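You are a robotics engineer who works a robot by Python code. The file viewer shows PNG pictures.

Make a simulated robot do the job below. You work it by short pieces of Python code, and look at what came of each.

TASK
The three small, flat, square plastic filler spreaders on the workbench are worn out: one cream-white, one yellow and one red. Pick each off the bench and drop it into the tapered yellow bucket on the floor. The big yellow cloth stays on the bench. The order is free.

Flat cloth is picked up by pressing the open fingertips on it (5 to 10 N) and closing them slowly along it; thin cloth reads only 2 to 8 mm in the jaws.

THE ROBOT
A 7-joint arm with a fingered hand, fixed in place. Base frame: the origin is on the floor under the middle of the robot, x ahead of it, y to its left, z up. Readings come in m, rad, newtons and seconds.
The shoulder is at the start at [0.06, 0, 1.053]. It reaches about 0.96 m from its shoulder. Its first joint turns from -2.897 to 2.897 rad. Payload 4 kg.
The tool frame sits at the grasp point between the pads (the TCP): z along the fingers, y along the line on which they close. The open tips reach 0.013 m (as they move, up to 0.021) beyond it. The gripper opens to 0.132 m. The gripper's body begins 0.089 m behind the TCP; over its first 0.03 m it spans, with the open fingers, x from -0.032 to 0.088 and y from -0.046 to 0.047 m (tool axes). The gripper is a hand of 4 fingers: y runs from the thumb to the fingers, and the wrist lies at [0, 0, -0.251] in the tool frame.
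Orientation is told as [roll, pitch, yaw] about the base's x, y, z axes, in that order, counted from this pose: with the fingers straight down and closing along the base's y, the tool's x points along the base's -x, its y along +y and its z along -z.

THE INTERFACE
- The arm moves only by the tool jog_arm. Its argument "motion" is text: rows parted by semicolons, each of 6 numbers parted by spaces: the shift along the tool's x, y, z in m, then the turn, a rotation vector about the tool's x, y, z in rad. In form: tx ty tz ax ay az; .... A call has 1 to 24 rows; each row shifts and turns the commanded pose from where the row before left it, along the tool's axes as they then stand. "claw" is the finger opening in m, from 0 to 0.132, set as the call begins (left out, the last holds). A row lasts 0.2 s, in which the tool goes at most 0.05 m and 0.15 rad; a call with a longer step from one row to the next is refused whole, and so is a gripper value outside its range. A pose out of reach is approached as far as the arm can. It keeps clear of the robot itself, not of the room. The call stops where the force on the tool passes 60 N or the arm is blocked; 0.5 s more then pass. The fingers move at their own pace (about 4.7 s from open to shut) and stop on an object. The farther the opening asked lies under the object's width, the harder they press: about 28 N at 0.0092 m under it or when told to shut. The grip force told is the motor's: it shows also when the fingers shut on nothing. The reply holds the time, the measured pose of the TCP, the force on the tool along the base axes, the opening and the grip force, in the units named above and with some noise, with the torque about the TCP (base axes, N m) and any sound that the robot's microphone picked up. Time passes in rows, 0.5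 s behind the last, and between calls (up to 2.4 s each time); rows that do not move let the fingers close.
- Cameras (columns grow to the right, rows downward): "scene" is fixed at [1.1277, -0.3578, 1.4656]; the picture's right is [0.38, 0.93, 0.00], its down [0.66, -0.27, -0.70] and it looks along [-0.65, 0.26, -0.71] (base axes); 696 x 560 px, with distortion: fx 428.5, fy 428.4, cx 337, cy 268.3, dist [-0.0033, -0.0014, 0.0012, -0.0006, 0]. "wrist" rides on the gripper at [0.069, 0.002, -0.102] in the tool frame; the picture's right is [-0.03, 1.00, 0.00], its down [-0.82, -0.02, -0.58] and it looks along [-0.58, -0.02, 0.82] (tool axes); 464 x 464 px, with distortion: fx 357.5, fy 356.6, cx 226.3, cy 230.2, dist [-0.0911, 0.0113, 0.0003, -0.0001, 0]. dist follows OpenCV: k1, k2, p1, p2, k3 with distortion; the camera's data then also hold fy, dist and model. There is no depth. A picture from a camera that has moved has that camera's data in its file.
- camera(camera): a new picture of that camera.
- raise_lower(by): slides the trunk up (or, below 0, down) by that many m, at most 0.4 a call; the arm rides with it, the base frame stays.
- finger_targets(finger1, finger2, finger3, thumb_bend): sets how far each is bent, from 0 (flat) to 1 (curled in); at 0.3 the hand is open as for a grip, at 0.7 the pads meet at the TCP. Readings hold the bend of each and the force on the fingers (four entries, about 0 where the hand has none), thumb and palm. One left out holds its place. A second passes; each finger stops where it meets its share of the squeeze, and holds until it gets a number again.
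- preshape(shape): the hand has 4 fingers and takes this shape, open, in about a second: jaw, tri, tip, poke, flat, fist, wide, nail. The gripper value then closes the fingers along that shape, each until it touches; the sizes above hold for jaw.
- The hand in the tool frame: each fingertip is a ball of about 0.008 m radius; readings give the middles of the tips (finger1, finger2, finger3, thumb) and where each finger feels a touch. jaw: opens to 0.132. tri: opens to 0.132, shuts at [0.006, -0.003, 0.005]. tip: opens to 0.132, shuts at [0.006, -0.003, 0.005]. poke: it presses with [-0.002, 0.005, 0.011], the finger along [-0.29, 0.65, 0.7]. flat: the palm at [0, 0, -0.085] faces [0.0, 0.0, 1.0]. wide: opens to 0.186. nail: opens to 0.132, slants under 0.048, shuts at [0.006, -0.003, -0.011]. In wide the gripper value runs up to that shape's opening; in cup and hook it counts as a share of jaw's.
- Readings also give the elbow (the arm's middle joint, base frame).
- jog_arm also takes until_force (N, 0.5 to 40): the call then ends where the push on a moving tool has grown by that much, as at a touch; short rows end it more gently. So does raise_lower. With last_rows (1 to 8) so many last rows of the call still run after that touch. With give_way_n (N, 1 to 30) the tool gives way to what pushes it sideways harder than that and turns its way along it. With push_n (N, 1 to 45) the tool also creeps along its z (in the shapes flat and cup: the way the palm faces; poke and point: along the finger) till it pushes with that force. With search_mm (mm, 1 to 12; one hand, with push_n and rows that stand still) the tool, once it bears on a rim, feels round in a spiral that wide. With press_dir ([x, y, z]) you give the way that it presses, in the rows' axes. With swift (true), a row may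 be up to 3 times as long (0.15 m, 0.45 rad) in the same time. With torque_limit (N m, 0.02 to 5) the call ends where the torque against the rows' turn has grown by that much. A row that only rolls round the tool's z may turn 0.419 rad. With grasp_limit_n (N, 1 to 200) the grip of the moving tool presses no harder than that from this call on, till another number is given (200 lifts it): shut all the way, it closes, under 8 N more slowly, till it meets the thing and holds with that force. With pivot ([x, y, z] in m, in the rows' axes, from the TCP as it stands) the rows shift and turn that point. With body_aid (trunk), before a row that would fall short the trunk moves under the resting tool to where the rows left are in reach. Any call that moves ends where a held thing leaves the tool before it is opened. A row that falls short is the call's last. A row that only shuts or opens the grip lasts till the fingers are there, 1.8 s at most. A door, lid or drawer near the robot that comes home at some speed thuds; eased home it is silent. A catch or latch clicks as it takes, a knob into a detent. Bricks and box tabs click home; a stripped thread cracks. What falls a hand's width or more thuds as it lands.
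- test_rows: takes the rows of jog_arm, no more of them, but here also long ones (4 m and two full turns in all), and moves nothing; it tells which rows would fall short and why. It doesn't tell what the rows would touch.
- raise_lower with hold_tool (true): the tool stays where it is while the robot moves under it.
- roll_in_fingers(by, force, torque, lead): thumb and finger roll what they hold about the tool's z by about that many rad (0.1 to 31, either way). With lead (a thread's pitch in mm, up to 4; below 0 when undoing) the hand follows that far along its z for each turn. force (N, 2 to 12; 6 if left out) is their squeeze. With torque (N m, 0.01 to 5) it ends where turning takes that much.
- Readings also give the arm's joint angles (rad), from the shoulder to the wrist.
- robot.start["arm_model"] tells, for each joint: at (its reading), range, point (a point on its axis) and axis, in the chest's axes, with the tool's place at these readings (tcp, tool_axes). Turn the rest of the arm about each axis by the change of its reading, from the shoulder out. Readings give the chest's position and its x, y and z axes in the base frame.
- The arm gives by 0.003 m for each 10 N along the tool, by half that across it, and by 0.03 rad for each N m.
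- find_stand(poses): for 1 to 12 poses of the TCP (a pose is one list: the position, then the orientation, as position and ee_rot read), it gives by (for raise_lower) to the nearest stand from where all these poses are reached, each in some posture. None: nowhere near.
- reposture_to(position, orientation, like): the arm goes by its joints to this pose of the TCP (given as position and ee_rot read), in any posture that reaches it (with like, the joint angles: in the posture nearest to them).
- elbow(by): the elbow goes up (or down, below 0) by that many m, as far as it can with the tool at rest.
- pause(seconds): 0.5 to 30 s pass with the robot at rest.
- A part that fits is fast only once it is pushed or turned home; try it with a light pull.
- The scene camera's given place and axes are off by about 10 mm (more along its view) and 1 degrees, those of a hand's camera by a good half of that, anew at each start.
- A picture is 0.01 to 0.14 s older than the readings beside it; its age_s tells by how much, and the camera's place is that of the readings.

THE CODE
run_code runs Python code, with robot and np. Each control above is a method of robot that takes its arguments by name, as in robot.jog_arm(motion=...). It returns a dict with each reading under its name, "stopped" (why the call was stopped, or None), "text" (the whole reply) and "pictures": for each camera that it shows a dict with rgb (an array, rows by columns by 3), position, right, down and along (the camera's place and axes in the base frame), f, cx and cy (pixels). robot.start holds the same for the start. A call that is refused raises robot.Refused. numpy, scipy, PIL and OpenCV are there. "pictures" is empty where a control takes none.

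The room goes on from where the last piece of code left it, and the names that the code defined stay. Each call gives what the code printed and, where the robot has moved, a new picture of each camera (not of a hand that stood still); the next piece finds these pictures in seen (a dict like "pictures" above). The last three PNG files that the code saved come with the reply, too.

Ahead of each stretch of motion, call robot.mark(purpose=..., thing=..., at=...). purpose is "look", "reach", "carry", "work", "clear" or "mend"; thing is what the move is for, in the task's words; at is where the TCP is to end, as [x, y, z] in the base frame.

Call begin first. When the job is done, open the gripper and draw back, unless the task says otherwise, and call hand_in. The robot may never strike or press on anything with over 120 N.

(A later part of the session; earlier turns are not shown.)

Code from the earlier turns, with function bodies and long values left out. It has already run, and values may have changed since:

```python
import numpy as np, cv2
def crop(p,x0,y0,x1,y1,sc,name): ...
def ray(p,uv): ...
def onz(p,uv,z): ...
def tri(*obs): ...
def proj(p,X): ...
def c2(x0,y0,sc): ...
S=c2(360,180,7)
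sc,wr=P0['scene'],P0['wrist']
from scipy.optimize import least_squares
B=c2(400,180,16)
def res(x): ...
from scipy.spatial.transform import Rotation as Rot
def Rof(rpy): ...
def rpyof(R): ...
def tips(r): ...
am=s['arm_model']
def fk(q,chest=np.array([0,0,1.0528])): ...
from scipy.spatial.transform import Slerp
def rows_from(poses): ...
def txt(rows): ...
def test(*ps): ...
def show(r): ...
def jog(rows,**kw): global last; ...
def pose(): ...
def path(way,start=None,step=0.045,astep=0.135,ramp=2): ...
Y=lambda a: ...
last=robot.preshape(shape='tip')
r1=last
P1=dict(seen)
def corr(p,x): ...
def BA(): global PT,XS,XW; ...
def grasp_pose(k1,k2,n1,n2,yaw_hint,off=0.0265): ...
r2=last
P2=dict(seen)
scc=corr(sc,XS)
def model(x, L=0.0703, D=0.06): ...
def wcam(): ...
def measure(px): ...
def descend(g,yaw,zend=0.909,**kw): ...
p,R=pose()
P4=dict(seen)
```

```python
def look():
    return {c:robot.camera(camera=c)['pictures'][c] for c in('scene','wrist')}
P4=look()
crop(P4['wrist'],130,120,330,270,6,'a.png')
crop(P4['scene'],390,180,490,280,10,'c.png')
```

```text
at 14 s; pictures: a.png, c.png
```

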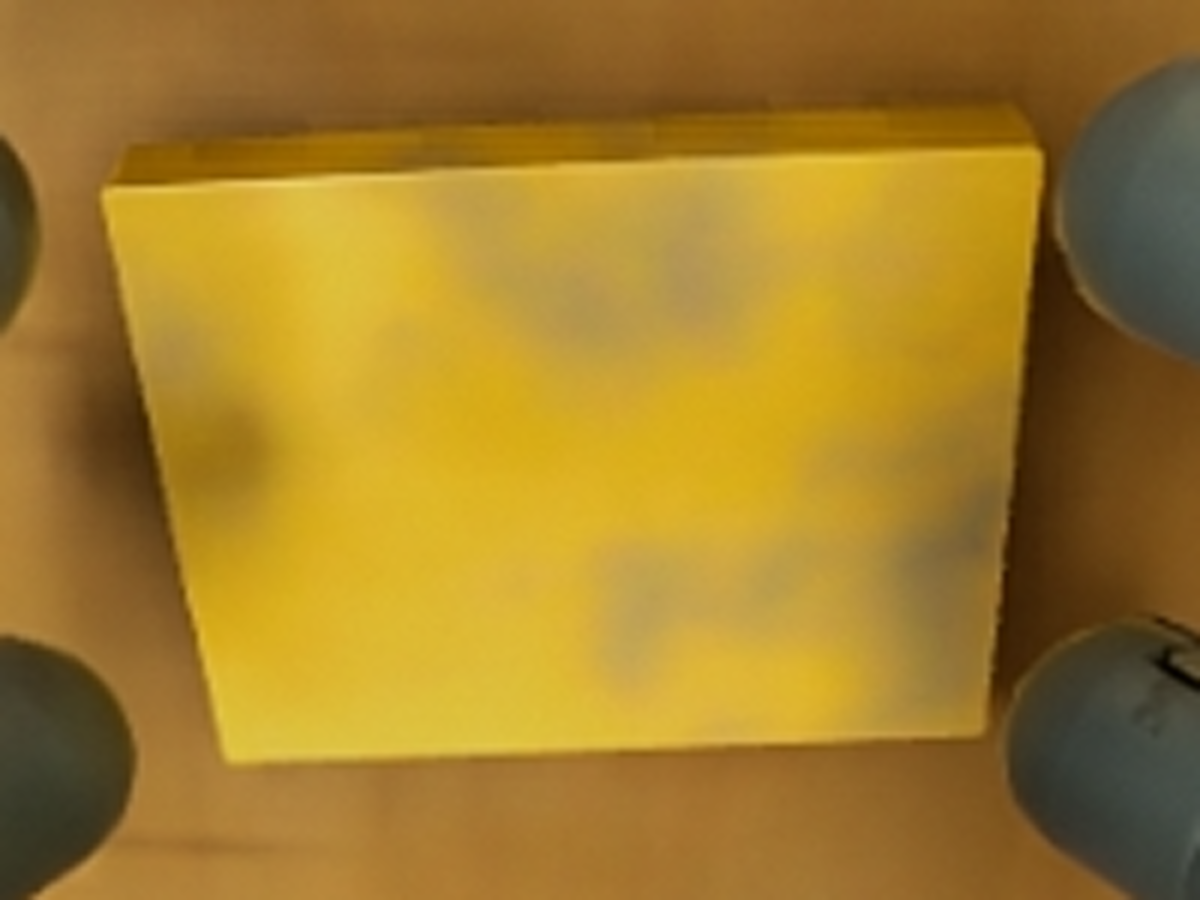

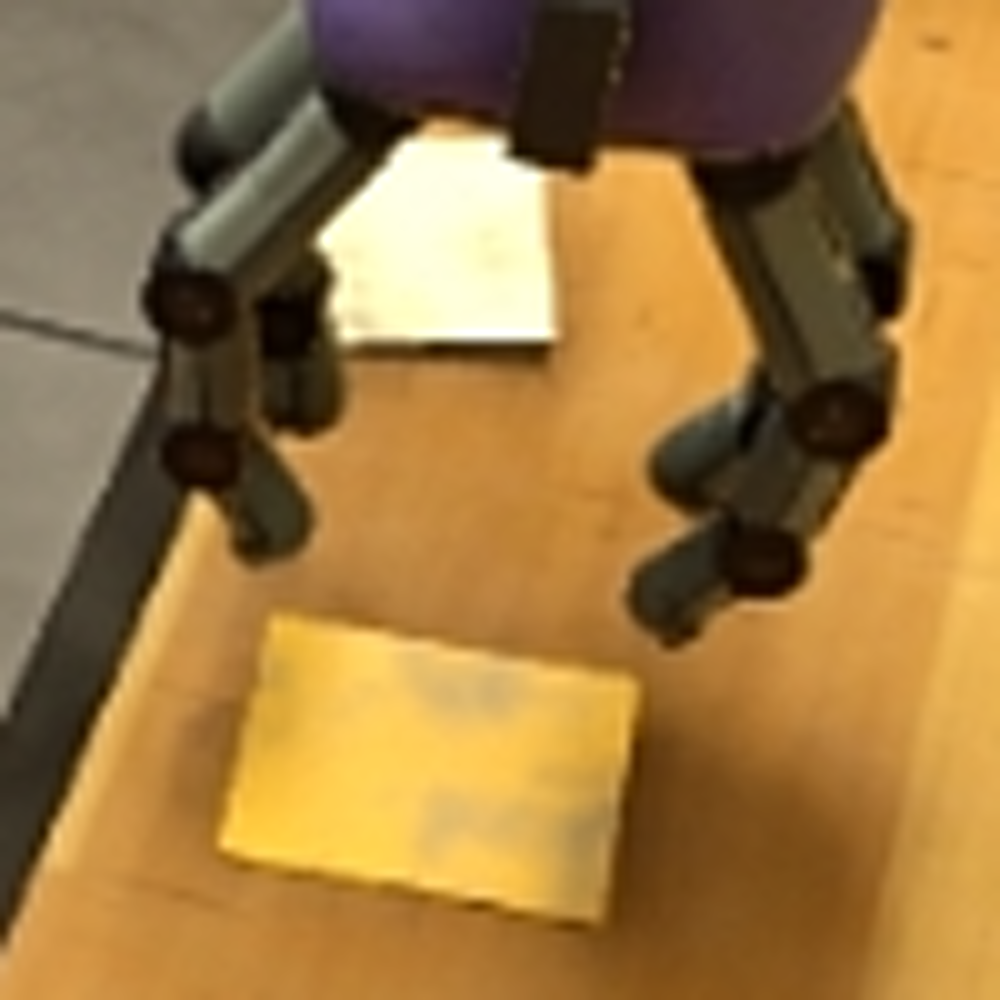

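```python
def measure(px,off=-0.007):
    w=wcam();p,R=pose();X=[onz(w,q,z) for q,z in zip(px,[.909,.909,.9025,.9025])]
    print('tool',np.array([R.T@(x-p) for x in X]))
    return grasp_pose(*X,last['ee_rot'][2],off)
A4=c2(130,120,6)
g,yaw=measure([A4(102,188),A4(1044,147),A4(224,765),A4(987,734)]);print(g,yaw)
robot.mark(purpose='mend',thing='yellow filler spreader',at=[g[0],g[1],0.914])
show(descend(g,yaw,claw=0.086))
```

```text
tool [[ 0.003  -0.0353  0.0479]
 [ 0.0051  0.0355  0.0482]
 [-0.0575 -0.0336  0.0543]
 [-0.0552  0.0378  0.0545]]
[0.632  0.0547] -0.6833118747446201
clock 17.4
stopped stopped in row 12: the force on the tool changed by as much as was asked; the commanded pose now lies on the row's line, as far along as the tool got
position [0.6335, 0.0551, 0.9143]
ee_rot [0.001, 0.002, -0.682]
wrist_force [-0.1, 0.0, 1.2]
width 0.0824
grip_force 0.1
finger forces [0.3, 0.6, 0.7, 0.0, 0.0, 0.1]
fingertips [[0.0183, 0.0515, 0.0051], [-0.018, 0.05, 0.0048], [-0.0185, -0.0511, 0.0047], [0.0177, -0.0507, 0.0049]]
joint angles [-0.098, 0.728, -0.003, 1.388, 0.005, 1.028, -0.799]
  > touch: [-, [-0.0187, 0.0525, 0.014], [-0.0186, -0.0541, 0.0137], -]
  > joints allow a turn about the tool's z of: [4.363, -2.793]
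  > stopped in row 12: the force on the tool changed by as much as was asked; the commanded pose now lies on the row's line, as far along as the tool got
at 17 s; pictures: scene, wrist
```

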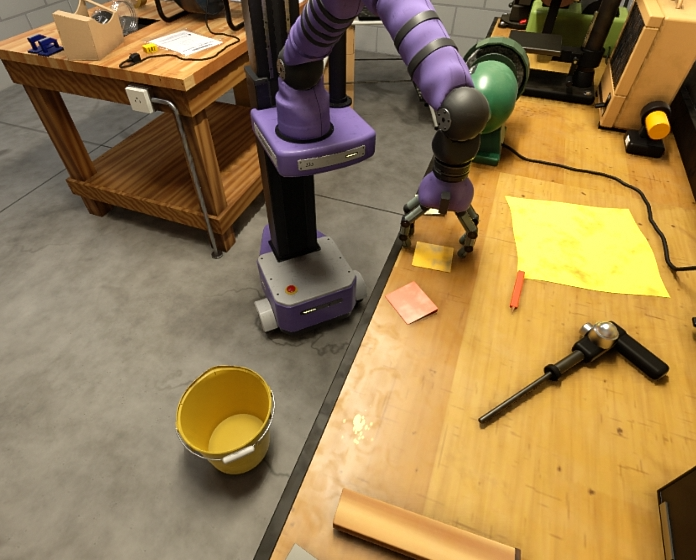

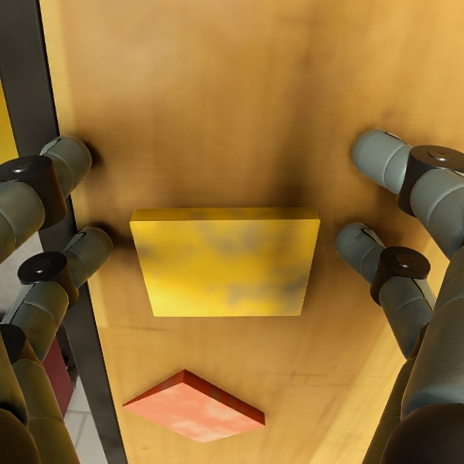

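```python
print(measure([(129,221),(320.5,219.5),(153.5,317),(300.5,316)]))
robot.mark(purpose='mend',thing='yellow filler spreader',at=list(last['position']))
show(jog([np.array([0,0,0.0005,0,0,0])]+[np.zeros(6)]*4,claw=0.056,grasp_limit_n=8))
```

```text
tool [[-0.0066 -0.0353  0.0053]
 [-0.0071  0.0354  0.0053]
 [-0.0672 -0.0356  0.0116]
 [-0.0676  0.0356  0.0117]]
(array([0.6334, 0.0552]), np.float64(-0.6887394422427937))
clock 19.7
stopped None
position [0.6325, 0.0553, 0.9152]
ee_rot [0.001, 0.0, -0.682]
wrist_force [-0.1, -0.1, 3.2]
width 0.0585
grip_force 0.1
finger forces [0.1, 7.2, 7.1, 0.0, 0.0, 0.0]
fingertips [[0.0182, 0.0344, 0.0041], [-0.0181, 0.0407, 0.0063], [-0.0178, -0.0398, 0.0066], [0.0177, -0.0362, 0.0051]]
joint angles [-0.099, 0.726, -0.005, 1.388, 0.003, 1.03, -0.798]
  > mean force: [-0.09, -0.18, 3.32]
  > touch: [-, [-0.0183, 0.0346, 0.0078], [-0.0176, -0.0344, 0.0078], -]
  > joints allow a turn about the tool's z of: [4.363, -2.793]
at 20 s; pictures: scene, wrist
```

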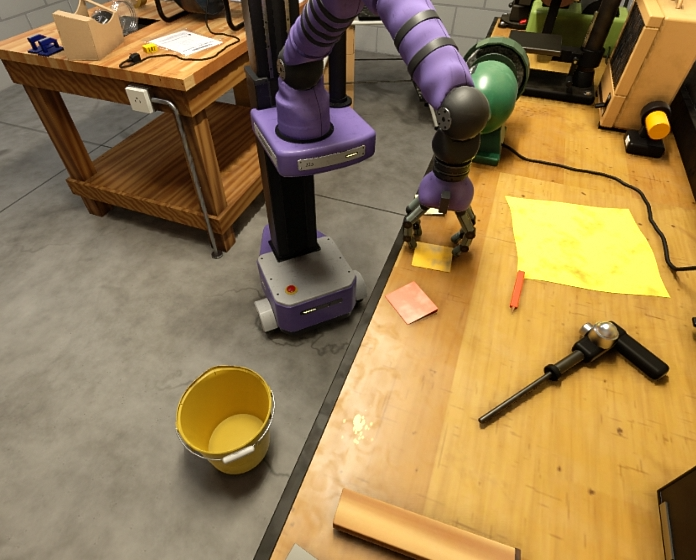

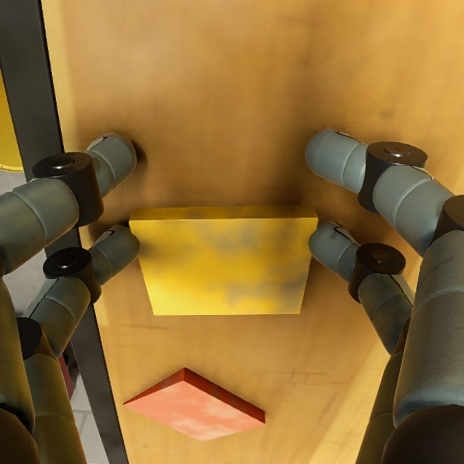

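```python
p,R=pose()
robot.mark(purpose='carry',thing='yellow filler spreader',at=[p[0],p[1],p[2]+0.07])
show(jog([np.r_[R.T@[0,0,d],0,0,0] for d in(0.004,0.008,0.014,0.018,0.016,0.01)]))
```

```text
clock 21.3
stopped None
position [0.6325, 0.054, 0.9835]
ee_rot [0.001, 0.002, -0.682]
wrist_force [0.3, -0.2, 0.1]
width 0.0554
grip_force 0.1
finger forces [0.0, 0.0, 0.0, 0.1, 0.0, 0.0]
fingertips [[0.0182, 0.0344, 0.0041], [-0.0186, 0.0357, 0.0056], [-0.0182, -0.036, 0.0045], [0.0177, -0.0362, 0.0051]]
joint angles [-0.094, 0.656, 0.0, 1.297, 0.002, 1.189, -0.798]
  > joints allow a turn about the tool's z of: [4.363, -2.793]
at 21 s; pictures: scene, wrist
```

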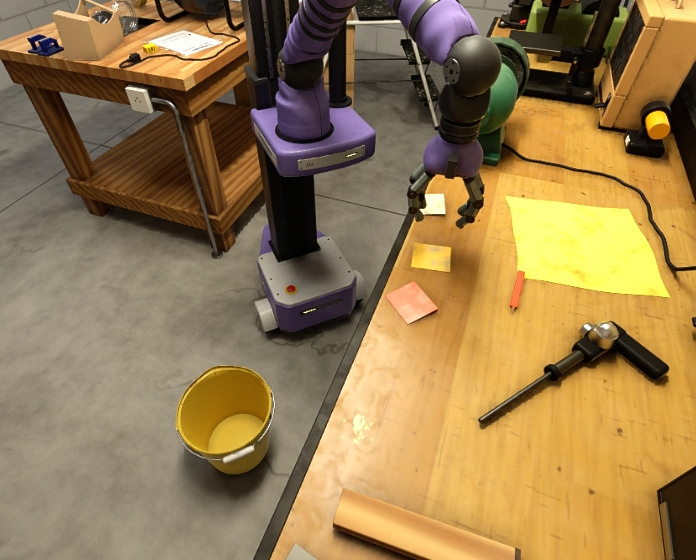

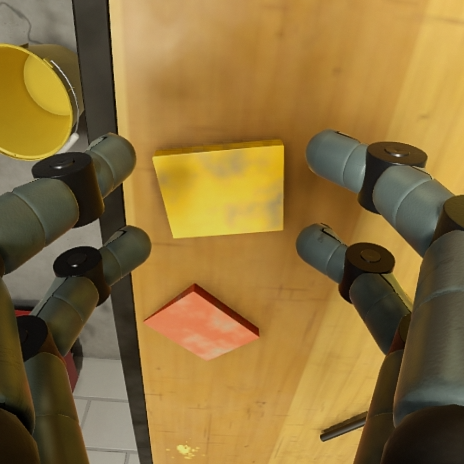

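```python
r5=last;P5=look()
from scipy.ndimage import map_coordinates
def refine_edge(rgb,a,b,half=4,n=25,lo=.12,hi=.88):
    a,b=np.array(a,float),np.array(b,float);d=(b-a)/np.linalg.norm(b-a);nn=np.array([-d[1],d[0]]);out=[]
    im=cv2.GaussianBlur(rgb.astype(np.float32),(0,0),0.7);o=np.arange(-half,half+.01,.2)
    for u in np.linspace(lo,hi,n):
        q=a+u*(b-a)+o[:,None]*nn
        v=np.stack([map_coordinates(im[...,c],[q[:,1],q[:,0]],order=3,mode='nearest') for c in range(3)],1)
        gq=np.linalg.norm(np.gradient(v,axis=0),axis=1);out.append(q[np.argmax(gq)])
    return np.array(out)
def wcam_of(r):
    global last
    k=last;last=r;w=wcam();last=k;return w
E=[]
for r,pic,a,b in[(r1,P1['wrist'],(131,0),(115,440)),(r2,P2['wrist'],(86,290),(99,460)),(r5,P5['wrist'],(70,0),(89,140)),(r5,P5['wrist'],(111,310),(134,460))]:
    w=wcam_of(r);X=np.array([onz(w,q,.9003) for q in refine_edge(pic['rgb'],a,b,5,12)]);E.append(X);print(X[[0,-1]],np.round((X[:,0]+X[:,1]),4))
X=np.array([onz(scc,q,.9003) for q in refine_edge(sc['rgb'],S(435,0),(290,476),3,14,0,1)]);print(X[[0,-1]],X[:,0]+X[:,1]);ES=X
crop(P5['wrist'],130,120,330,270,6,'a.png')
```

```text
[[ 0.594  -0.0123  0.9003]
 [ 0.7853 -0.2013  0.9003]] [0.5817 0.5819 0.5819 0.5821 0.5822 0.5823 0.5824 0.5825 0.5831 0.5833
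 0.5841 0.584 ]
[[ 0.6811 -0.1003  0.9003]
 [ 0.7905 -0.2081  0.9003]] [0.5808 0.5809 0.581  0.5812 0.5812 0.5815 0.5815 0.5816 0.5817 0.582
 0.5821 0.5823]
[[ 0.5442  0.0358  0.9003]
 [ 0.5814 -0.0003  0.9003]] [0.58   0.5801 0.58   0.5801 0.5801 0.5801 0.58   0.58   0.5799 0.5801
 0.5772 0.5811]
[[ 0.7008 -0.1197  0.9003]
 [ 0.8504 -0.2683  0.9003]] [0.5811 0.581  0.5811 0.5812 0.5816 0.5816 0.5814 0.5817 0.5817 0.582
 0.5823 0.5822]
[[ 0.4285  0.1523  0.9003]
 [ 0.925  -0.3388  0.9003]] [0.5808 0.5916 0.5829 0.5829 0.583  0.583  0.583  0.5872 0.5875 0.5844
 0.5852 0.5856 0.5859 0.5862]
at 21 s; pictures: a.png
```

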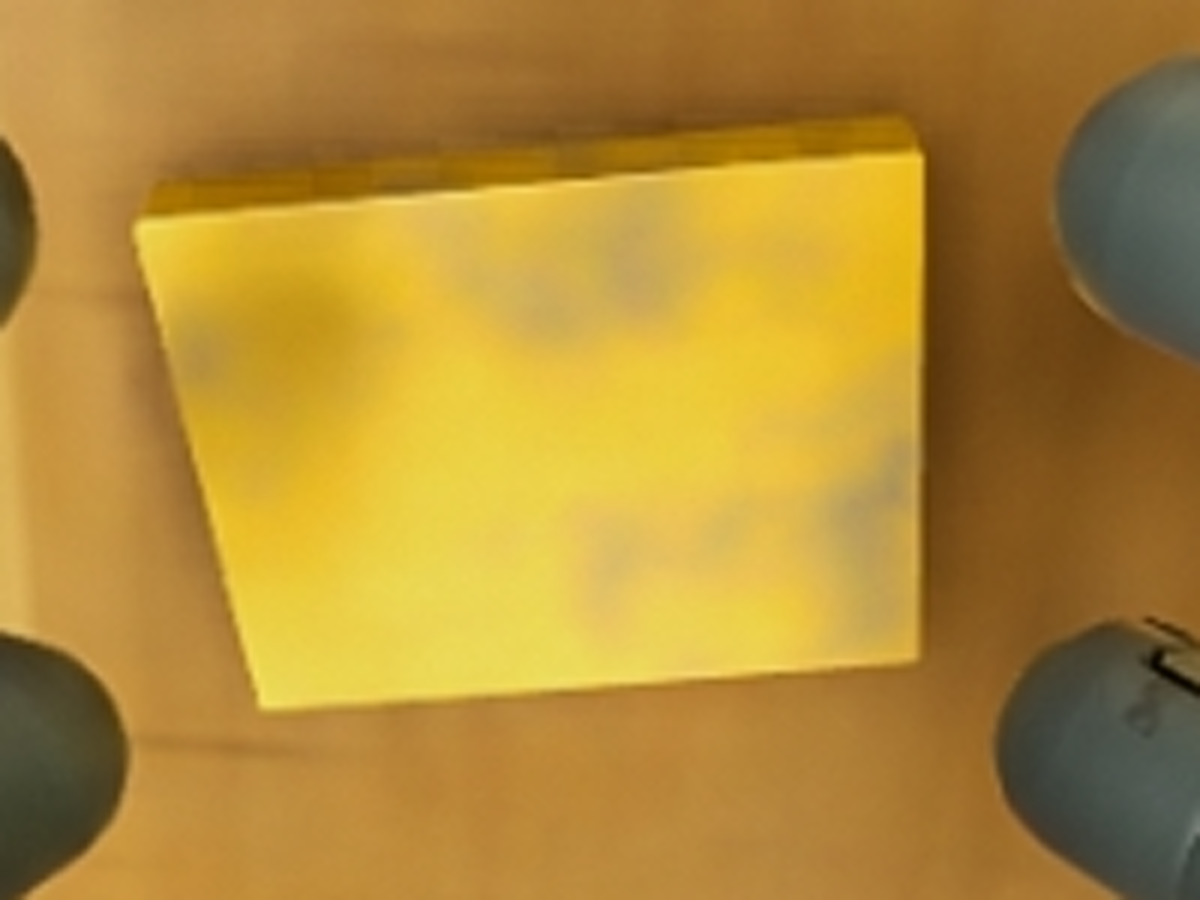

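```python
ZB=0.9003
N=np.array([1,1,0])/2**.5;T=np.array([1,-1,0])/2**.5;UP=np.array([0,0,1.]);O=np.array([.2905,.2905,ZB])
def bc(X): X=np.array(X)-O; return np.stack([X@N,X@T,X@UP],-1)
def wb(s_,t_,h_): return O+s_*N+t_*T+h_*UP
def Rh(phi,yaw=0,roll=0):
    # pointing into the bench, pitched down by phi (deg); yaw about up; roll about the horizontal heading
    phi=np.radians(phi);z=N*np.cos(phi)-UP*np.sin(phi);y=N*np.sin(phi)+UP*np.cos(phi)
    return Rot.from_rotvec(UP*np.radians(yaw)).as_matrix()@Rot.from_rotvec(N*np.radians(roll)).as_matrix()@np.c_[np.cross(y,z),y,z]
def corners(px,w=None):
    w=w or wcam();return np.array([onz(w,q,z) for q,z in zip(px,[.909,.909,.9025,.9025])])
YC=corners([A4(133,221),A4(925,151),A4(260,712),A4(920,660)]);print(bc(YC))
RC=np.array([PT[k] for k in('r_thick_near','r_thick_far','r_thin_near','r_thin_far')])-[.001,.001,0];print(bc(RC))
WC=corners([B(703,220),B(730,542),B(240,233),B(252,553)],scc);print(bc(WC))
def testp(ps):
    return robot.test_rows(motion=txt(rows_from([pose()]+ps)))['text']
def ik(p,R,q0):
    lo,hi=np.array(am['range']).T
    def f(q):
        a,b,_=fk(q);return np.r_[(a-p)*10,Rot.from_matrix(b@R.T).as_rotvec()*3,(q-q0)*.02]
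    r=least_squares(f,np.clip(q0,lo+1e-3,hi-1e-3),bounds=(lo,hi));return r.x,np.abs(r.fun[:6]).max()
Rd=Rh(60,8,6.4);c=YC.mean(0);tipT=np.array([0,.058,.005])
pd=c+[0,0,.008]-Rd@tipT
print('tips at press',bc(pd+np.array([[.018,.058,.005],[-.018,.058,.005],[-.018,-.058,.005],[.018,-.058,.005]])@Rd.T))
Rp=Rh(12);pp=wb(-.012,bc(c)[1],.003)-Rp@[0,0,.005]
seq=[(pd,Rd),(pd-.062*N,Rh(60,0,6.4)),(pp,Rp),(pp-.08*N+.02*UP,Rp)]
print(testp(seq))
q=np.array(last['joint angles'])
for p_,R_ in seq:
    q,e=ik(p_,R_,q);print(q,e,bc(fk(q)[2][[3,5]]).ravel())
for nm,t_ in(('white',bc(WC).mean(0)[1]),('red',bc(RC).mean(0)[1])):
    for ph in(12,20):
        p_=wb(-.017,t_,.004);print(nm,ph,testp([(p_,Rh(ph)),(p_-.06*N,Rh(ph))]).split('\n')[0],ik(p_,Rh(ph),q))
```

```text
[[0.0366 0.4242 0.0087]
 [0.106  0.4115 0.0087]
 [0.0473 0.4832 0.0022]
 [0.1169 0.4703 0.0022]]
[[0.0633 0.5218 0.0087]
 [0.1167 0.568  0.0087]
 [0.0246 0.5676 0.0017]
 [0.0777 0.6128 0.0026]]
[[ 0.0593  0.2427  0.0087]
 [ 0.0772  0.3117  0.0087]
 [-0.0003  0.2601  0.0022]
 [ 0.0189  0.3286  0.0022]]
tips at press [[ 0.0742  0.4296  0.0155]
 [ 0.0792  0.465   0.0114]
 [-0.0212  0.4726 -0.0462]
 [-0.0262  0.4372 -0.0422]]
every row is in reach
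fingertips at the last pose, as now bent (base frame): [[0.534, -0.072, 0.957], [0.56, -0.097, 0.957], [0.549, -0.108, 0.888], [0.524, -0.083, 0.888]]
[ 0.5072  0.7309  0.3802  1.6573  0.4206  0.7105 -1.4386] 0.00033632798210836006 [-0.2803  0.3006  0.4047 -0.0969  0.4934  0.2052]
[ 0.6451  0.6385  0.3999  1.8481  0.5046  0.6095 -1.4951] 7.627903531005739e-05 [-0.3194  0.2858  0.4289 -0.1635  0.4761  0.2052]
[ 1.0555  0.9958  0.647   2.0473  1.5397  0.8223 -2.9441] 0.0005945239951990814 [-0.4338  0.3629  0.3286 -0.2627  0.4473  0.0563]
[ 1.1968  0.8932  0.5758  2.1067  1.3721  0.9496 -2.8459] 4.5667946121581343e-05 [-0.4729  0.3325  0.3599 -0.3427  0.4472  0.0763]
white 12 would fall short: row 2 (row 2: joint 4 at its end (1 is at the shoulder); short by 0.03 m and 0.0 rad; the last pose is in reach with the trunk moved by 0.05 m; with body_aid the robot looks for a place from which the rows are in reach) (array([ 1.5796,  1.8628,  1.3144,  2.5371,  0.645 , -0.3624, -2.5789]), np.float64(0.0007336146773653676))
white 20 would fall short: row 2 (row 2: joint 4, 7 at its end (1 is at the shoulder); short by 0.051 m and 0.0 rad; the last pose is in reach with the trunk moved by 0.05 m; with body_aid the robot looks for a place from which the rows are in reach) (array([-0.245 ,  0.7898, -0.6362,  2.5555,  2.0806,  1.6452, -3.002 ]), np.float64(0.0012425661739044757))
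red 12 every row is in reach (array([ 0.9421,  1.0896,  0.5299,  1.5907,  1.2948,  0.9384, -2.5411]), np.float64(0.00015222666255612164))
red 20 every row is in reach (array([ 0.8891,  1.0017,  0.4759,  1.604 ,  1.2442,  0.868 , -2.4347]), np.float64(0.00015479306287898977))
at 21 s; pictures: scene, wrist
```

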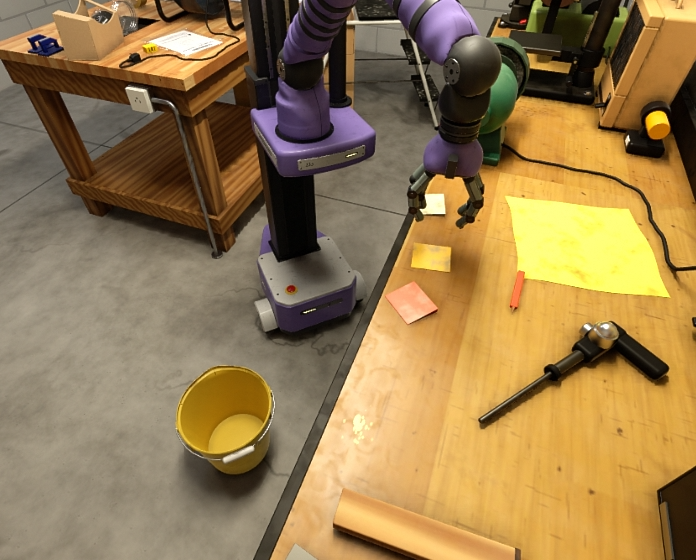

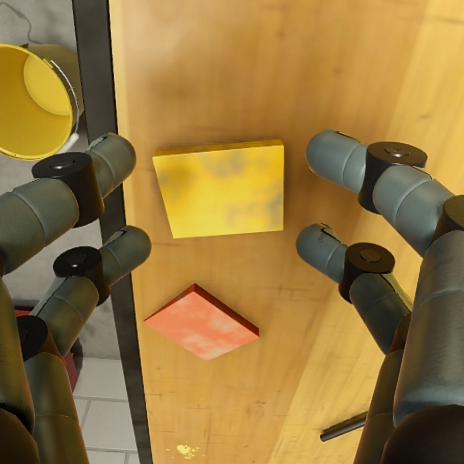

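```python
def tips_at(w): return np.array([[.018,w/2+.008,.005],[-.018,w/2+.008,.005],[-.018,-w/2-.008,.005],[.018,-w/2-.008,.005]])
def run_poses(rows,start=None):
    p,R=start or pose();out=[]
    for r in rows:
        p=p+R@r[:3];R=R@Rot.from_rotvec(r[3:]).as_matrix();out.append((p,R))
    return out
def clearance(rows,w0,w1):
    out=[]
    for i,(p,R) in enumerate(run_poses(rows)):
        w=w0+np.clip(w1-w0,-.026*.2*(i+1),.026*.2*(i+1));b=bc(p+tips_at(w)@R.T)
        out.append(np.hypot(np.maximum(-b[:,0],0),np.maximum(b[:,2],0))-.009)
    return np.array(out)
Rd=Rh(60,10,6.4);pd=c+[0,0,.008]-Rd@tipT
rows=path([(pd+[0,0,.05]+.005*N,Rh(68,10,5)),(pd+[0,0,.010],Rd)],step=.02,astep=.1)
cl=clearance(rows,last['width'],.10);print(len(rows),cl.min(0));assert cl.min()>.006
robot.mark(purpose='mend',thing='yellow filler spreader',at=list(pd+[0,0,.01]))
show(jog(rows,claw=.10));print(bc(tips(last)))
```

```text
9 [0.0165 0.0124 0.0068 0.0137]
clock 23.6
stopped None
position [0.6298, -0.0126, 0.8997]
ee_rot [0.517, 0.113, -0.611]
wrist_force [0.2, -0.6, -0.2]
width 0.0979
grip_force 0.1
finger forces [0.1, 0.0, 0.0, 0.1, 0.0, 0.0]
fingertips [[0.018, 0.0577, 0.0048], [-0.0175, 0.0581, 0.0047], [-0.0173, -0.058, 0.0063], [0.018, -0.058, 0.0059]]
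joint angles [0.454, 0.716, 0.307, 1.625, 0.464, 0.775, -1.487]
  > joints allow a turn about the tool's z of: [4.887, -2.618]
[[ 0.0747  0.4302  0.0256]
 [ 0.0811  0.4649  0.0219]
 [-0.0187  0.4756 -0.0365]
 [-0.025   0.4411 -0.0322]]
at 24 s; pictures: scene, wrist
```

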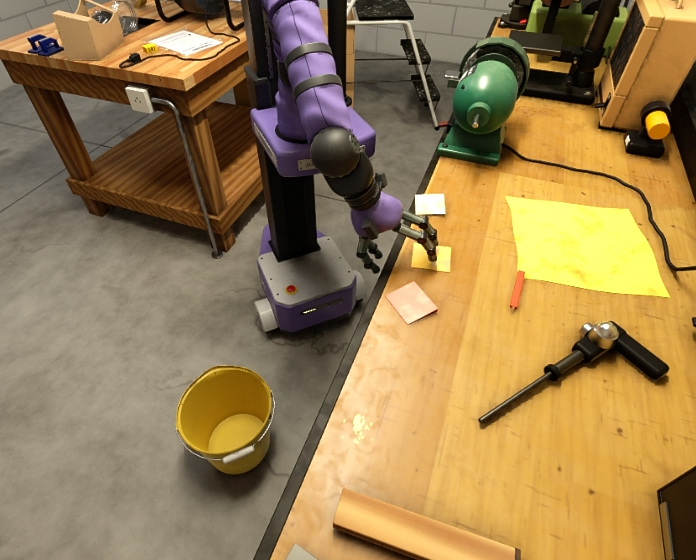

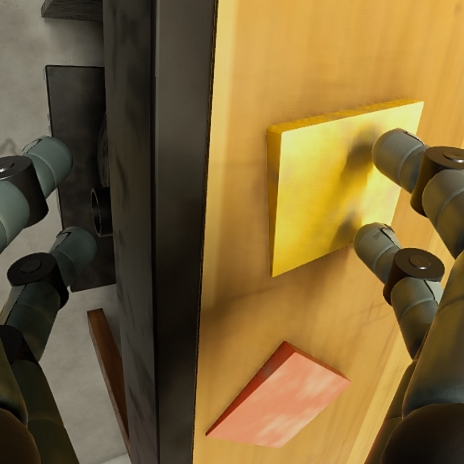

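```python
def touch_down(d=0.016,f=3):
    p,R=pose();n=int(np.ceil(d/.004))
    return jog([np.r_[R.T@[0,0,-d/n],0,0,0]]*n,until_force=f)
def slide_rows(shift,dyaw,n):
    p,R=pose();m=tips(last)[:2].mean(0);ps=[]
    w=np.minimum(1,np.minimum(np.arange(1,n+1),np.arange(n,0,-1))/2.5)
    for u in np.r_[0,np.cumsum(w)]/w.sum():
        Q=Rot.from_rotvec(UP*np.radians(dyaw)*u).as_matrix();ps.append((m+u*shift+Q@(p-m),Q@R))
    return rows_from(ps),ps[-1][0],list(R.T@-UP)
robot.mark(purpose='reach',thing='yellow filler spreader',at=list(pd))
show(touch_down());print(bc(tips(last)))
assert last['stopped']
rows,end,pdn=slide_rows(-.064*N+.008*T,-10,9)
robot.mark(purpose='work',thing='yellow filler spreader',at=list(end))
show(jog(rows,push_n=4,press_dir=pdn));print(bc(tips(last)))
```

```text
clock 25.1
stopped stopped in row 4: the force on the tool changed by as much as was asked; the commanded pose now lies on the row's line, as far along as the tool got
position [0.6293, -0.0137, 0.888]
ee_rot [0.52, 0.111, -0.61]
wrist_force [0.2, -0.6, 1.9]
width 0.1014
grip_force 0.0
finger forces [0.9, 0.6, 0.0, 0.0, 0.1, 0.0]
fingertips [[0.0171, 0.0589, 0.0051], [-0.0179, 0.0592, 0.006], [-0.0173, -0.058, 0.0063], [0.018, -0.058, 0.0059]]
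joint angles [0.459, 0.735, 0.312, 1.628, 0.466, 0.756, -1.499]
  > touch: [[0.0173, 0.0558, 0.0115], [-0.0181, 0.0559, 0.0114], -, -]
  > joints allow a turn about the tool's z of: [4.887, -2.618]
  > stopped in row 4: the force on the tool changed by as much as was asked; the commanded pose now lies on the row's line, as far along as the tool got
[[ 0.0748  0.4313  0.0143]
 [ 0.0816  0.4653  0.0098]
 [-0.0197  0.4761 -0.0483]
 [-0.026   0.4416 -0.044 ]]
clock 27.4
stopped None
position [0.5825, -0.0579, 0.8866]
ee_rot [0.525, 0.11, -0.783]
wrist_force [0.5, -0.3, 4.4]
width 0.0991
grip_force 0.1
finger forces [2.7, 2.2, 0.0, 0.0, 0.0, 0.0]
fingertips [[0.0179, 0.0562, 0.0055], [-0.0182, 0.0565, 0.0054], [-0.0173, -0.058, 0.0063], [0.018, -0.058, 0.0059]]
joint angles [0.604, 0.632, 0.339, 1.852, 0.567, 0.621, -1.552]
  > touch: [[0.0195, 0.0604, 0.0128], [-0.0169, 0.0605, 0.0136], -, -]
  > joints allow a turn about the tool's z of: [4.887, -2.793]
[[ 0.0115  0.4375  0.0115]
 [ 0.0118  0.4734  0.0078]
 [-0.0869  0.4663 -0.0499]
 [-0.0872  0.4313 -0.0457]]
at 27 s; pictures: scene, wrist
```

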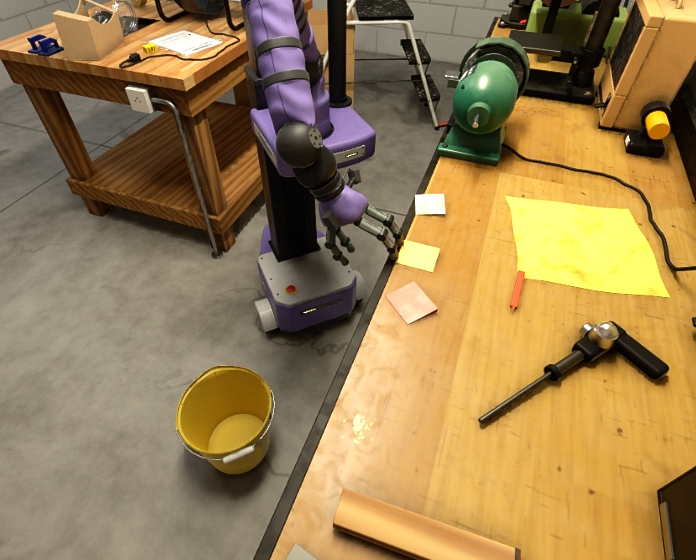

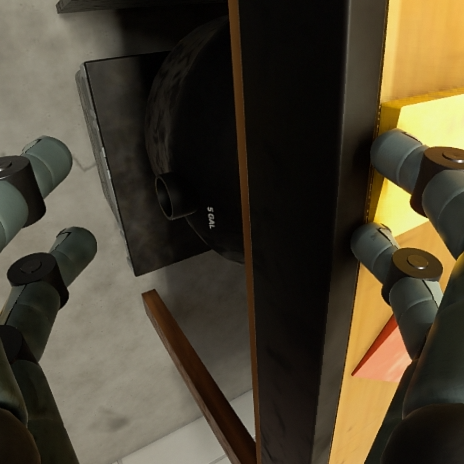

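```python
r6=last;P6=look()
crop(P6['wrist'],320,70,464,290,5,'a.png')
crop(P6['scene'],370,215,460,295,11,'b.png')
crop(P2['wrist'],70,0,170,140,8,'c.png')
```

```text
at 27 s; pictures: a.png, b.png, c.png
```

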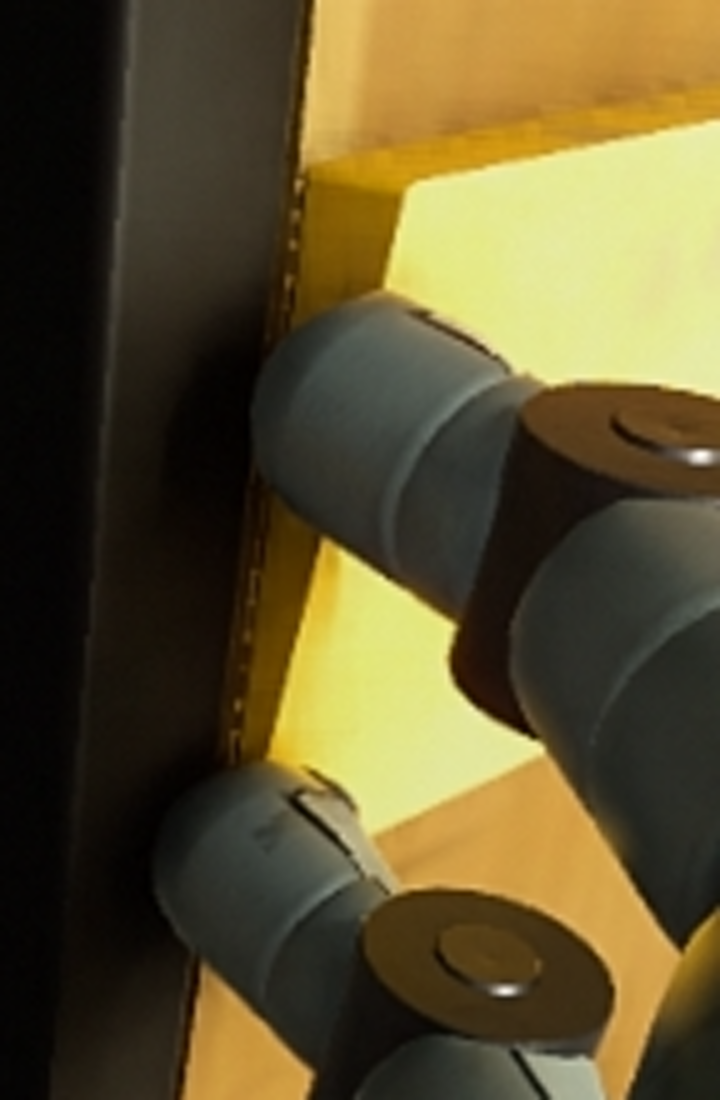

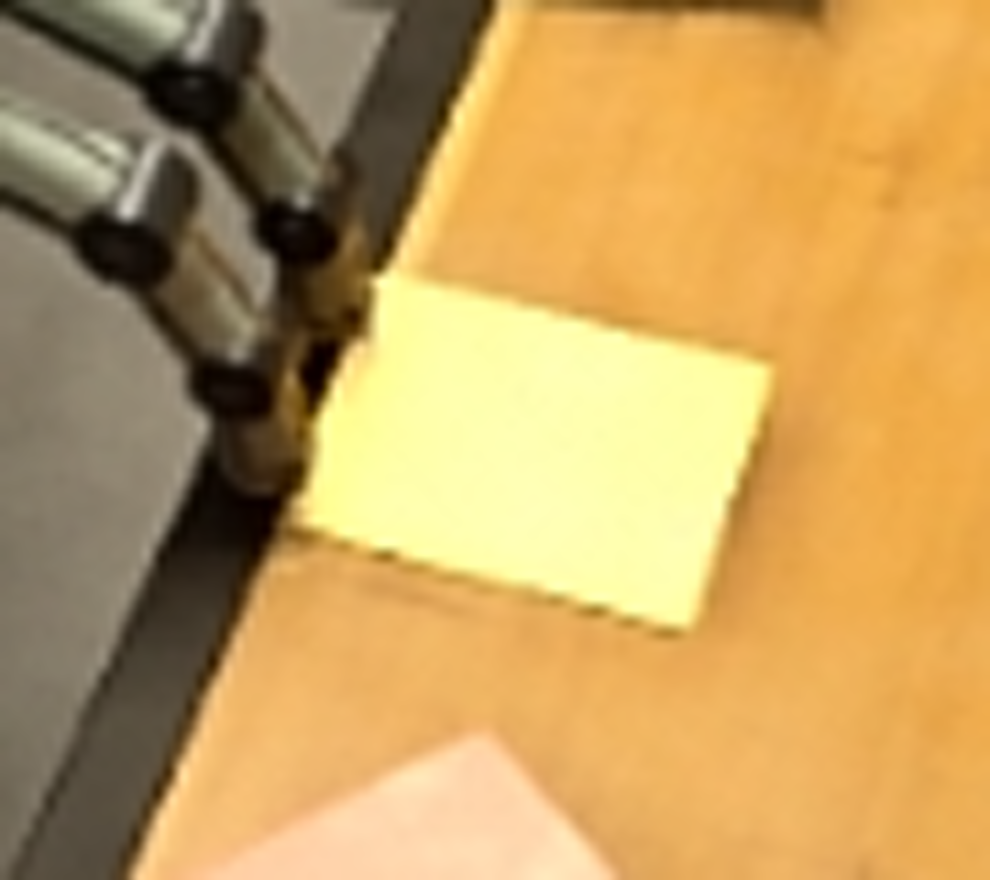

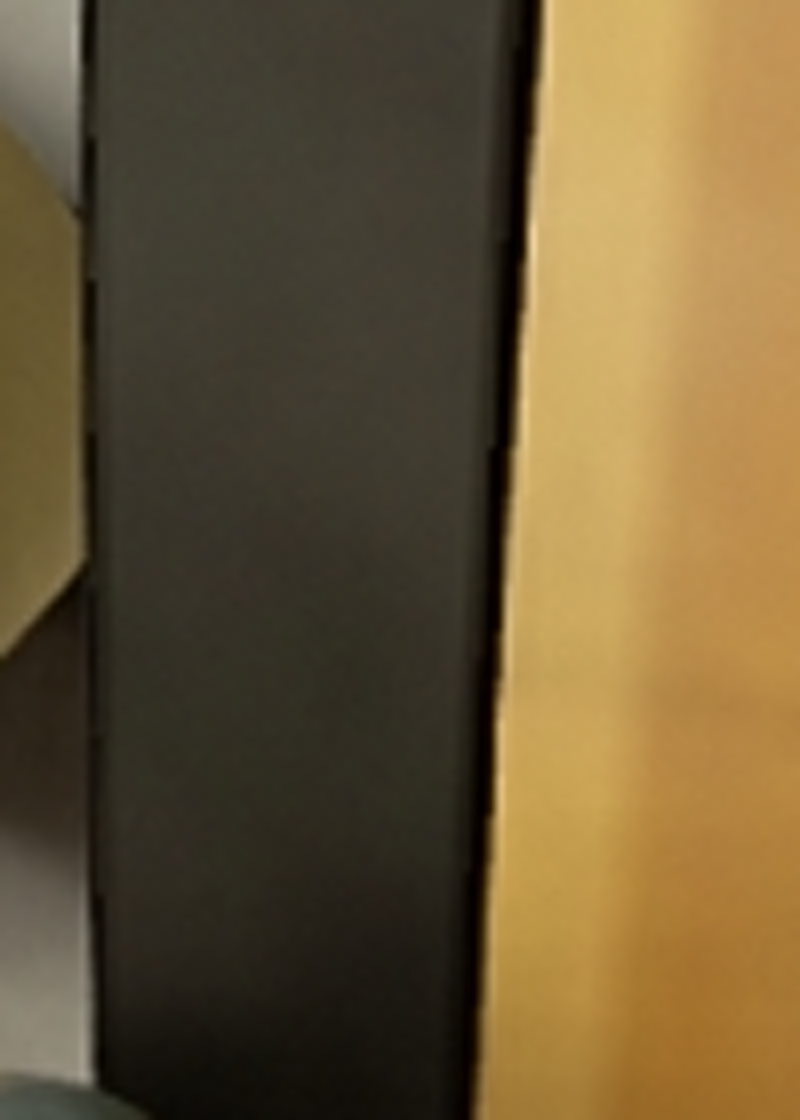

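```python
B6=c2(370,215,11);A6=c2(320,70,5)
YC=corners([B6(378,272),B6(775,367),B6(290,522),B6(692,630)],scc);b=bc(YC);print(b, bc(onz(wcam(),A6(407,184),.909)))
s_in=b[[1,3],0].mean();t_c=b[1,1]+.026
Rk=Rh(60,-3,0);tipK=np.array([0,.068,.005])
hook=wb(s_in+.013,t_c,.0085)-Rk@tipK
p,R=pose()
rows=path([(p+.013*UP+.002*N,R),(hook-.02*N+.016*UP,Rk),(hook+.008*UP,Rk),(hook,Rk)],step=.018,astep=.1)
for i,(p_,R_) in enumerate(run_poses(rows)):print(bc(p_+tips_at(min(.12,.1+.005*i))@R_.T)[[0,1,3]][:,[0,2]].ravel())
robot.mark(purpose='mend',thing='yellow filler spreader',at=list(hook))
show(jog(rows,claw=.12));print(bc(tips(last)))
```

```text
[[0.0193 0.4215 0.0087]
 [0.0897 0.42   0.0087]
 [0.0212 0.4812 0.0022]
 [0.0901 0.4811 0.0022]] [0.0167 0.4222 0.0087]
[ 0.0131  0.0187  0.0132  0.0147 -0.0873 -0.0391]
[ 0.0209  0.0267  0.0207  0.0234 -0.0838 -0.0336]
[ 0.0404  0.0265  0.0396  0.0244 -0.0686 -0.0364]
[ 0.0599  0.0261  0.0586  0.0249 -0.0534 -0.0393]
[ 0.0794  0.0252  0.0777  0.0249 -0.0382 -0.0428]
[ 0.0965  0.0217  0.0946  0.0217 -0.0211 -0.0463]
[ 0.1039  0.0143  0.102   0.0143 -0.0138 -0.0537]
[ 0.1039  0.0085  0.102   0.0085 -0.0138 -0.0595]
clock 29.3
stopped None
position [0.6329, 0.0073, 0.8777]
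ee_rot [0.523, -0.002, -0.838]
wrist_force [0.0, -0.9, 0.3]
width 0.1201
grip_force 0.0
finger forces [0.4, 0.6, 0.0, 0.0, 0.0, 0.0]
fingertips [[0.0183, 0.0675, 0.0047], [-0.0179, 0.0679, 0.0054], [-0.0184, -0.0674, 0.0049], [0.018, -0.0684, 0.0054]]
joint angles [0.398, 0.656, 0.321, 1.829, 0.559, 0.405, -1.393]
  > touch: [[0.018, 0.0648, 0.0123], [-0.0174, 0.0644, 0.0114], -, -]
  > joints allow a turn about the tool's z of: [4.887, -2.967]
[[ 0.1036  0.4272  0.007 ]
 [ 0.1024  0.4634  0.0067]
 [-0.015   0.4579 -0.0605]
 [-0.0137  0.4215 -0.0615]]
at 29 s; pictures: scene, wrist
```

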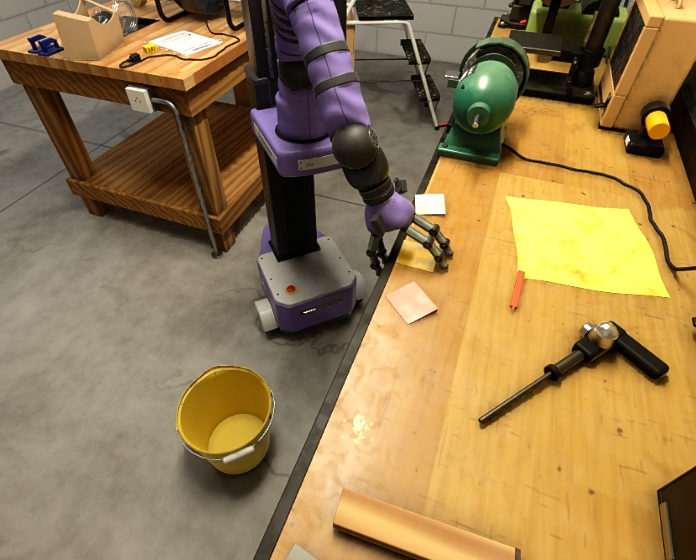

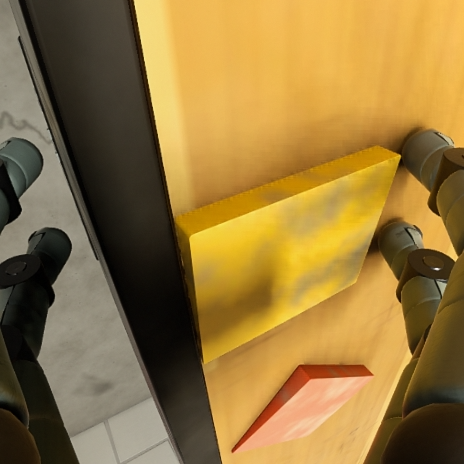

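```python
print(bc(corners([(189,236),(401,156),(202,363),(356,283)])))
p,R=pose()
ps=[(p,R),(p-.004*N+.001*UP+.0015*T,R)]+[(p-(.004+.005*i)*N+.001*UP+.0015*T,R) for i in range(1,10)]
robot.mark(purpose='work',thing='yellow filler spreader',at=list(ps[-1][0]))
show(jog(rows_from(ps),until_force=8));print(bc(tips(last)))
```

```text
[[0.0167 0.4213 0.0087]
 [0.0871 0.4219 0.0087]
 [0.0164 0.4798 0.0022]
 [0.0879 0.4821 0.0022]]
clock 31.7
stopped None
position [0.6006, -0.0282, 0.8778]
ee_rot [0.522, 0.001, -0.839]
wrist_force [0.3, -0.5, 0.7]
width 0.1201
grip_force 0.1
finger forces [0.1, 0.2, 0.0, 0.0, 0.1, 0.0]
fingertips [[0.0183, 0.0675, 0.0047], [-0.0179, 0.0679, 0.0054], [-0.0184, -0.0674, 0.0049], [0.018, -0.0684, 0.0054]]
joint angles [0.541, 0.616, 0.384, 1.925, 0.579, 0.394, -1.499]
  > joints allow a turn about the tool's z of: [5.061, -2.967]
[[ 0.0557  0.4296  0.0071]
 [ 0.0544  0.4658  0.0067]
 [-0.063   0.46   -0.0604]
 [-0.0616  0.4236 -0.0613]]
at 32 s; pictures: scene, wrist
```

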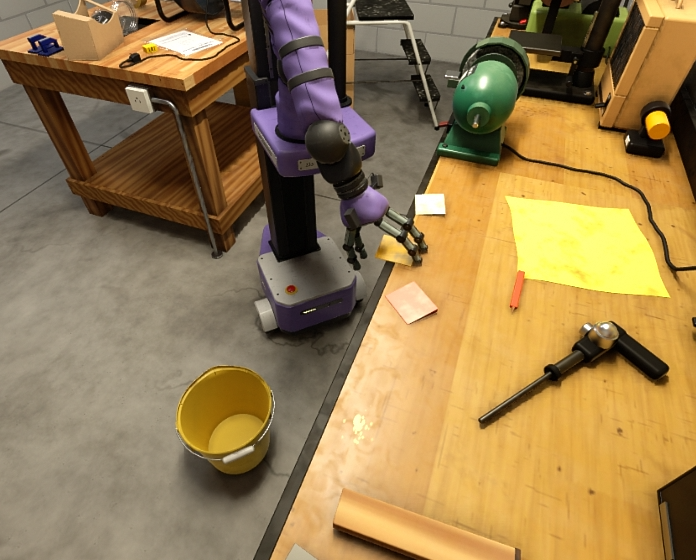

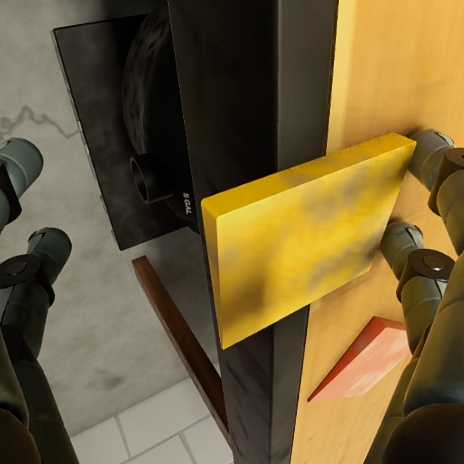

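```python
b=bc(corners([(216,218),(417,141),(222,349),(368,270)]));print(b)
t_c=b[0,1]+.028
def to_pinch(t_c,yaw=0,phi=12,s_c=-.010,h=.003,roll=3):
    p,R=pose();Rp=Rh(phi,yaw,roll);pp=wb(s_c,t_c,h)-Rp@[0,0,.005]
    a=p+.016*UP+.004*N
    mid=(a+pp)/2+.008*UP-.002*N
    return path([(a,R),(mid,Slerp([0,1],Rot.from_matrix([R,Rp]))(.5).as_matrix()),(pp,Rp)],step=.009,astep=.068,ramp=1),pp
def sim_tips(rows,w0,w1,rate):
    out=[]
    for i,(p_,R_) in enumerate(run_poses(rows)):
        w=w0+np.clip(w1-w0,-rate*.2*(i+1),rate*.2*(i+1));out.append(bc(p_+tips_at(w)@R_.T)[:,[0,2]].ravel())
    return np.array(out)
rows,pp=to_pinch(t_c,yaw=-3);print(len(rows))
print(sim_tips(rows,.12,.032,.028));print(sim_tips(rows,.12,.032,.045))
print(robot.test_rows(motion=txt(rows))['text'])
```

```text
[[-0.0241  0.4218  0.0087]
 [ 0.046   0.4212  0.0087]
 [-0.0237  0.4802  0.0022]
 [ 0.0459  0.4802  0.0022]]
16
[[ 0.055   0.0098  0.0531  0.0097 -0.0598 -0.0553 -0.0579 -0.0552]
 [ 0.0548  0.0166  0.0529  0.0166 -0.0552 -0.0456 -0.0532 -0.0456]
 [ 0.0519  0.0229  0.0499  0.0228 -0.051  -0.0404 -0.0491 -0.0403]
 [ 0.0469  0.0279  0.0449  0.0277 -0.0472 -0.0386 -0.0452 -0.0383]
 [ 0.0414  0.0321  0.0394  0.0317 -0.0439 -0.0368 -0.0419 -0.0364]
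 [ 0.0357  0.0353  0.0336  0.0347 -0.0411 -0.0351 -0.039  -0.0346]
 [ 0.03    0.0375  0.0279  0.0368 -0.0383 -0.0336 -0.0362 -0.0329]
 [ 0.0245  0.0388  0.0224  0.0379 -0.0356 -0.0323 -0.0335 -0.0315]
 [ 0.0196  0.039   0.0175  0.038  -0.0325 -0.0313 -0.0304 -0.0303]
 [ 0.0152  0.0385  0.0131  0.0373 -0.0294 -0.0303 -0.0273 -0.0292]
 [ 0.011   0.0376  0.0089  0.0363 -0.0265 -0.029  -0.0244 -0.0277]
 [ 0.007   0.0363  0.005   0.0349 -0.0238 -0.0275 -0.0218 -0.0261]
 [ 0.0034  0.0345  0.0014  0.033  -0.0213 -0.0259 -0.0193 -0.0243]
 [ 0.0001  0.0323 -0.0018  0.0306 -0.019  -0.0243 -0.017  -0.0226]
 [-0.0027  0.0295 -0.0046  0.0277 -0.0169 -0.0227 -0.015  -0.0209]
 [-0.0041  0.0274 -0.006   0.0255 -0.0159 -0.0214 -0.014  -0.0195]]
[[ 0.0535  0.0089  0.0516  0.0089 -0.0583 -0.0544 -0.0564 -0.0544]
 [ 0.0518  0.0149  0.0499  0.0149 -0.0522 -0.044  -0.0503 -0.0439]
 [ 0.0476  0.0202  0.0456  0.0201 -0.0467 -0.0377 -0.0447 -0.0375]
 [ 0.0414  0.0239  0.0394  0.0237 -0.0417 -0.0346 -0.0397 -0.0344]
 [ 0.0349  0.0267  0.0328  0.0263 -0.0374 -0.0314 -0.0353 -0.031 ]
 [ 0.0283  0.0283  0.0262  0.0278 -0.0336 -0.0282 -0.0315 -0.0276]
 [ 0.0218  0.0289  0.0197  0.0282 -0.0302 -0.0249 -0.0281 -0.0243]
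 [ 0.0159  0.0283  0.0138  0.0275 -0.0269 -0.0218 -0.0248 -0.021 ]
 [ 0.0107  0.0266  0.0086  0.0256 -0.0236 -0.0189 -0.0215 -0.0179]
 [ 0.0067  0.0249  0.0046  0.0238 -0.0209 -0.0168 -0.0188 -0.0156]
 [ 0.0047  0.026   0.0026  0.0247 -0.0202 -0.0174 -0.0182 -0.0161]
 [ 0.0027  0.0268  0.0006  0.0254 -0.0195 -0.0181 -0.0174 -0.0167]
 [ 0.0007  0.0274 -0.0013  0.0259 -0.0186 -0.0188 -0.0166 -0.0173]
 [-0.0013  0.0277 -0.0033  0.026  -0.0176 -0.0197 -0.0156 -0.018 ]
 [-0.0032  0.0276 -0.0051  0.0258 -0.0165 -0.0208 -0.0145 -0.0189]
 [-0.0041  0.0274 -0.006   0.0255 -0.0159 -0.0214 -0.014  -0.0195]]
every row is in reach
fingertips at the last pose, as now bent (base frame): [[0.601, -0.014, 0.971], [0.625, -0.04, 0.969], [0.599, -0.055, 0.837], [0.575, -0.028, 0.839]]
at 32 s; pictures: scene, wrist
```

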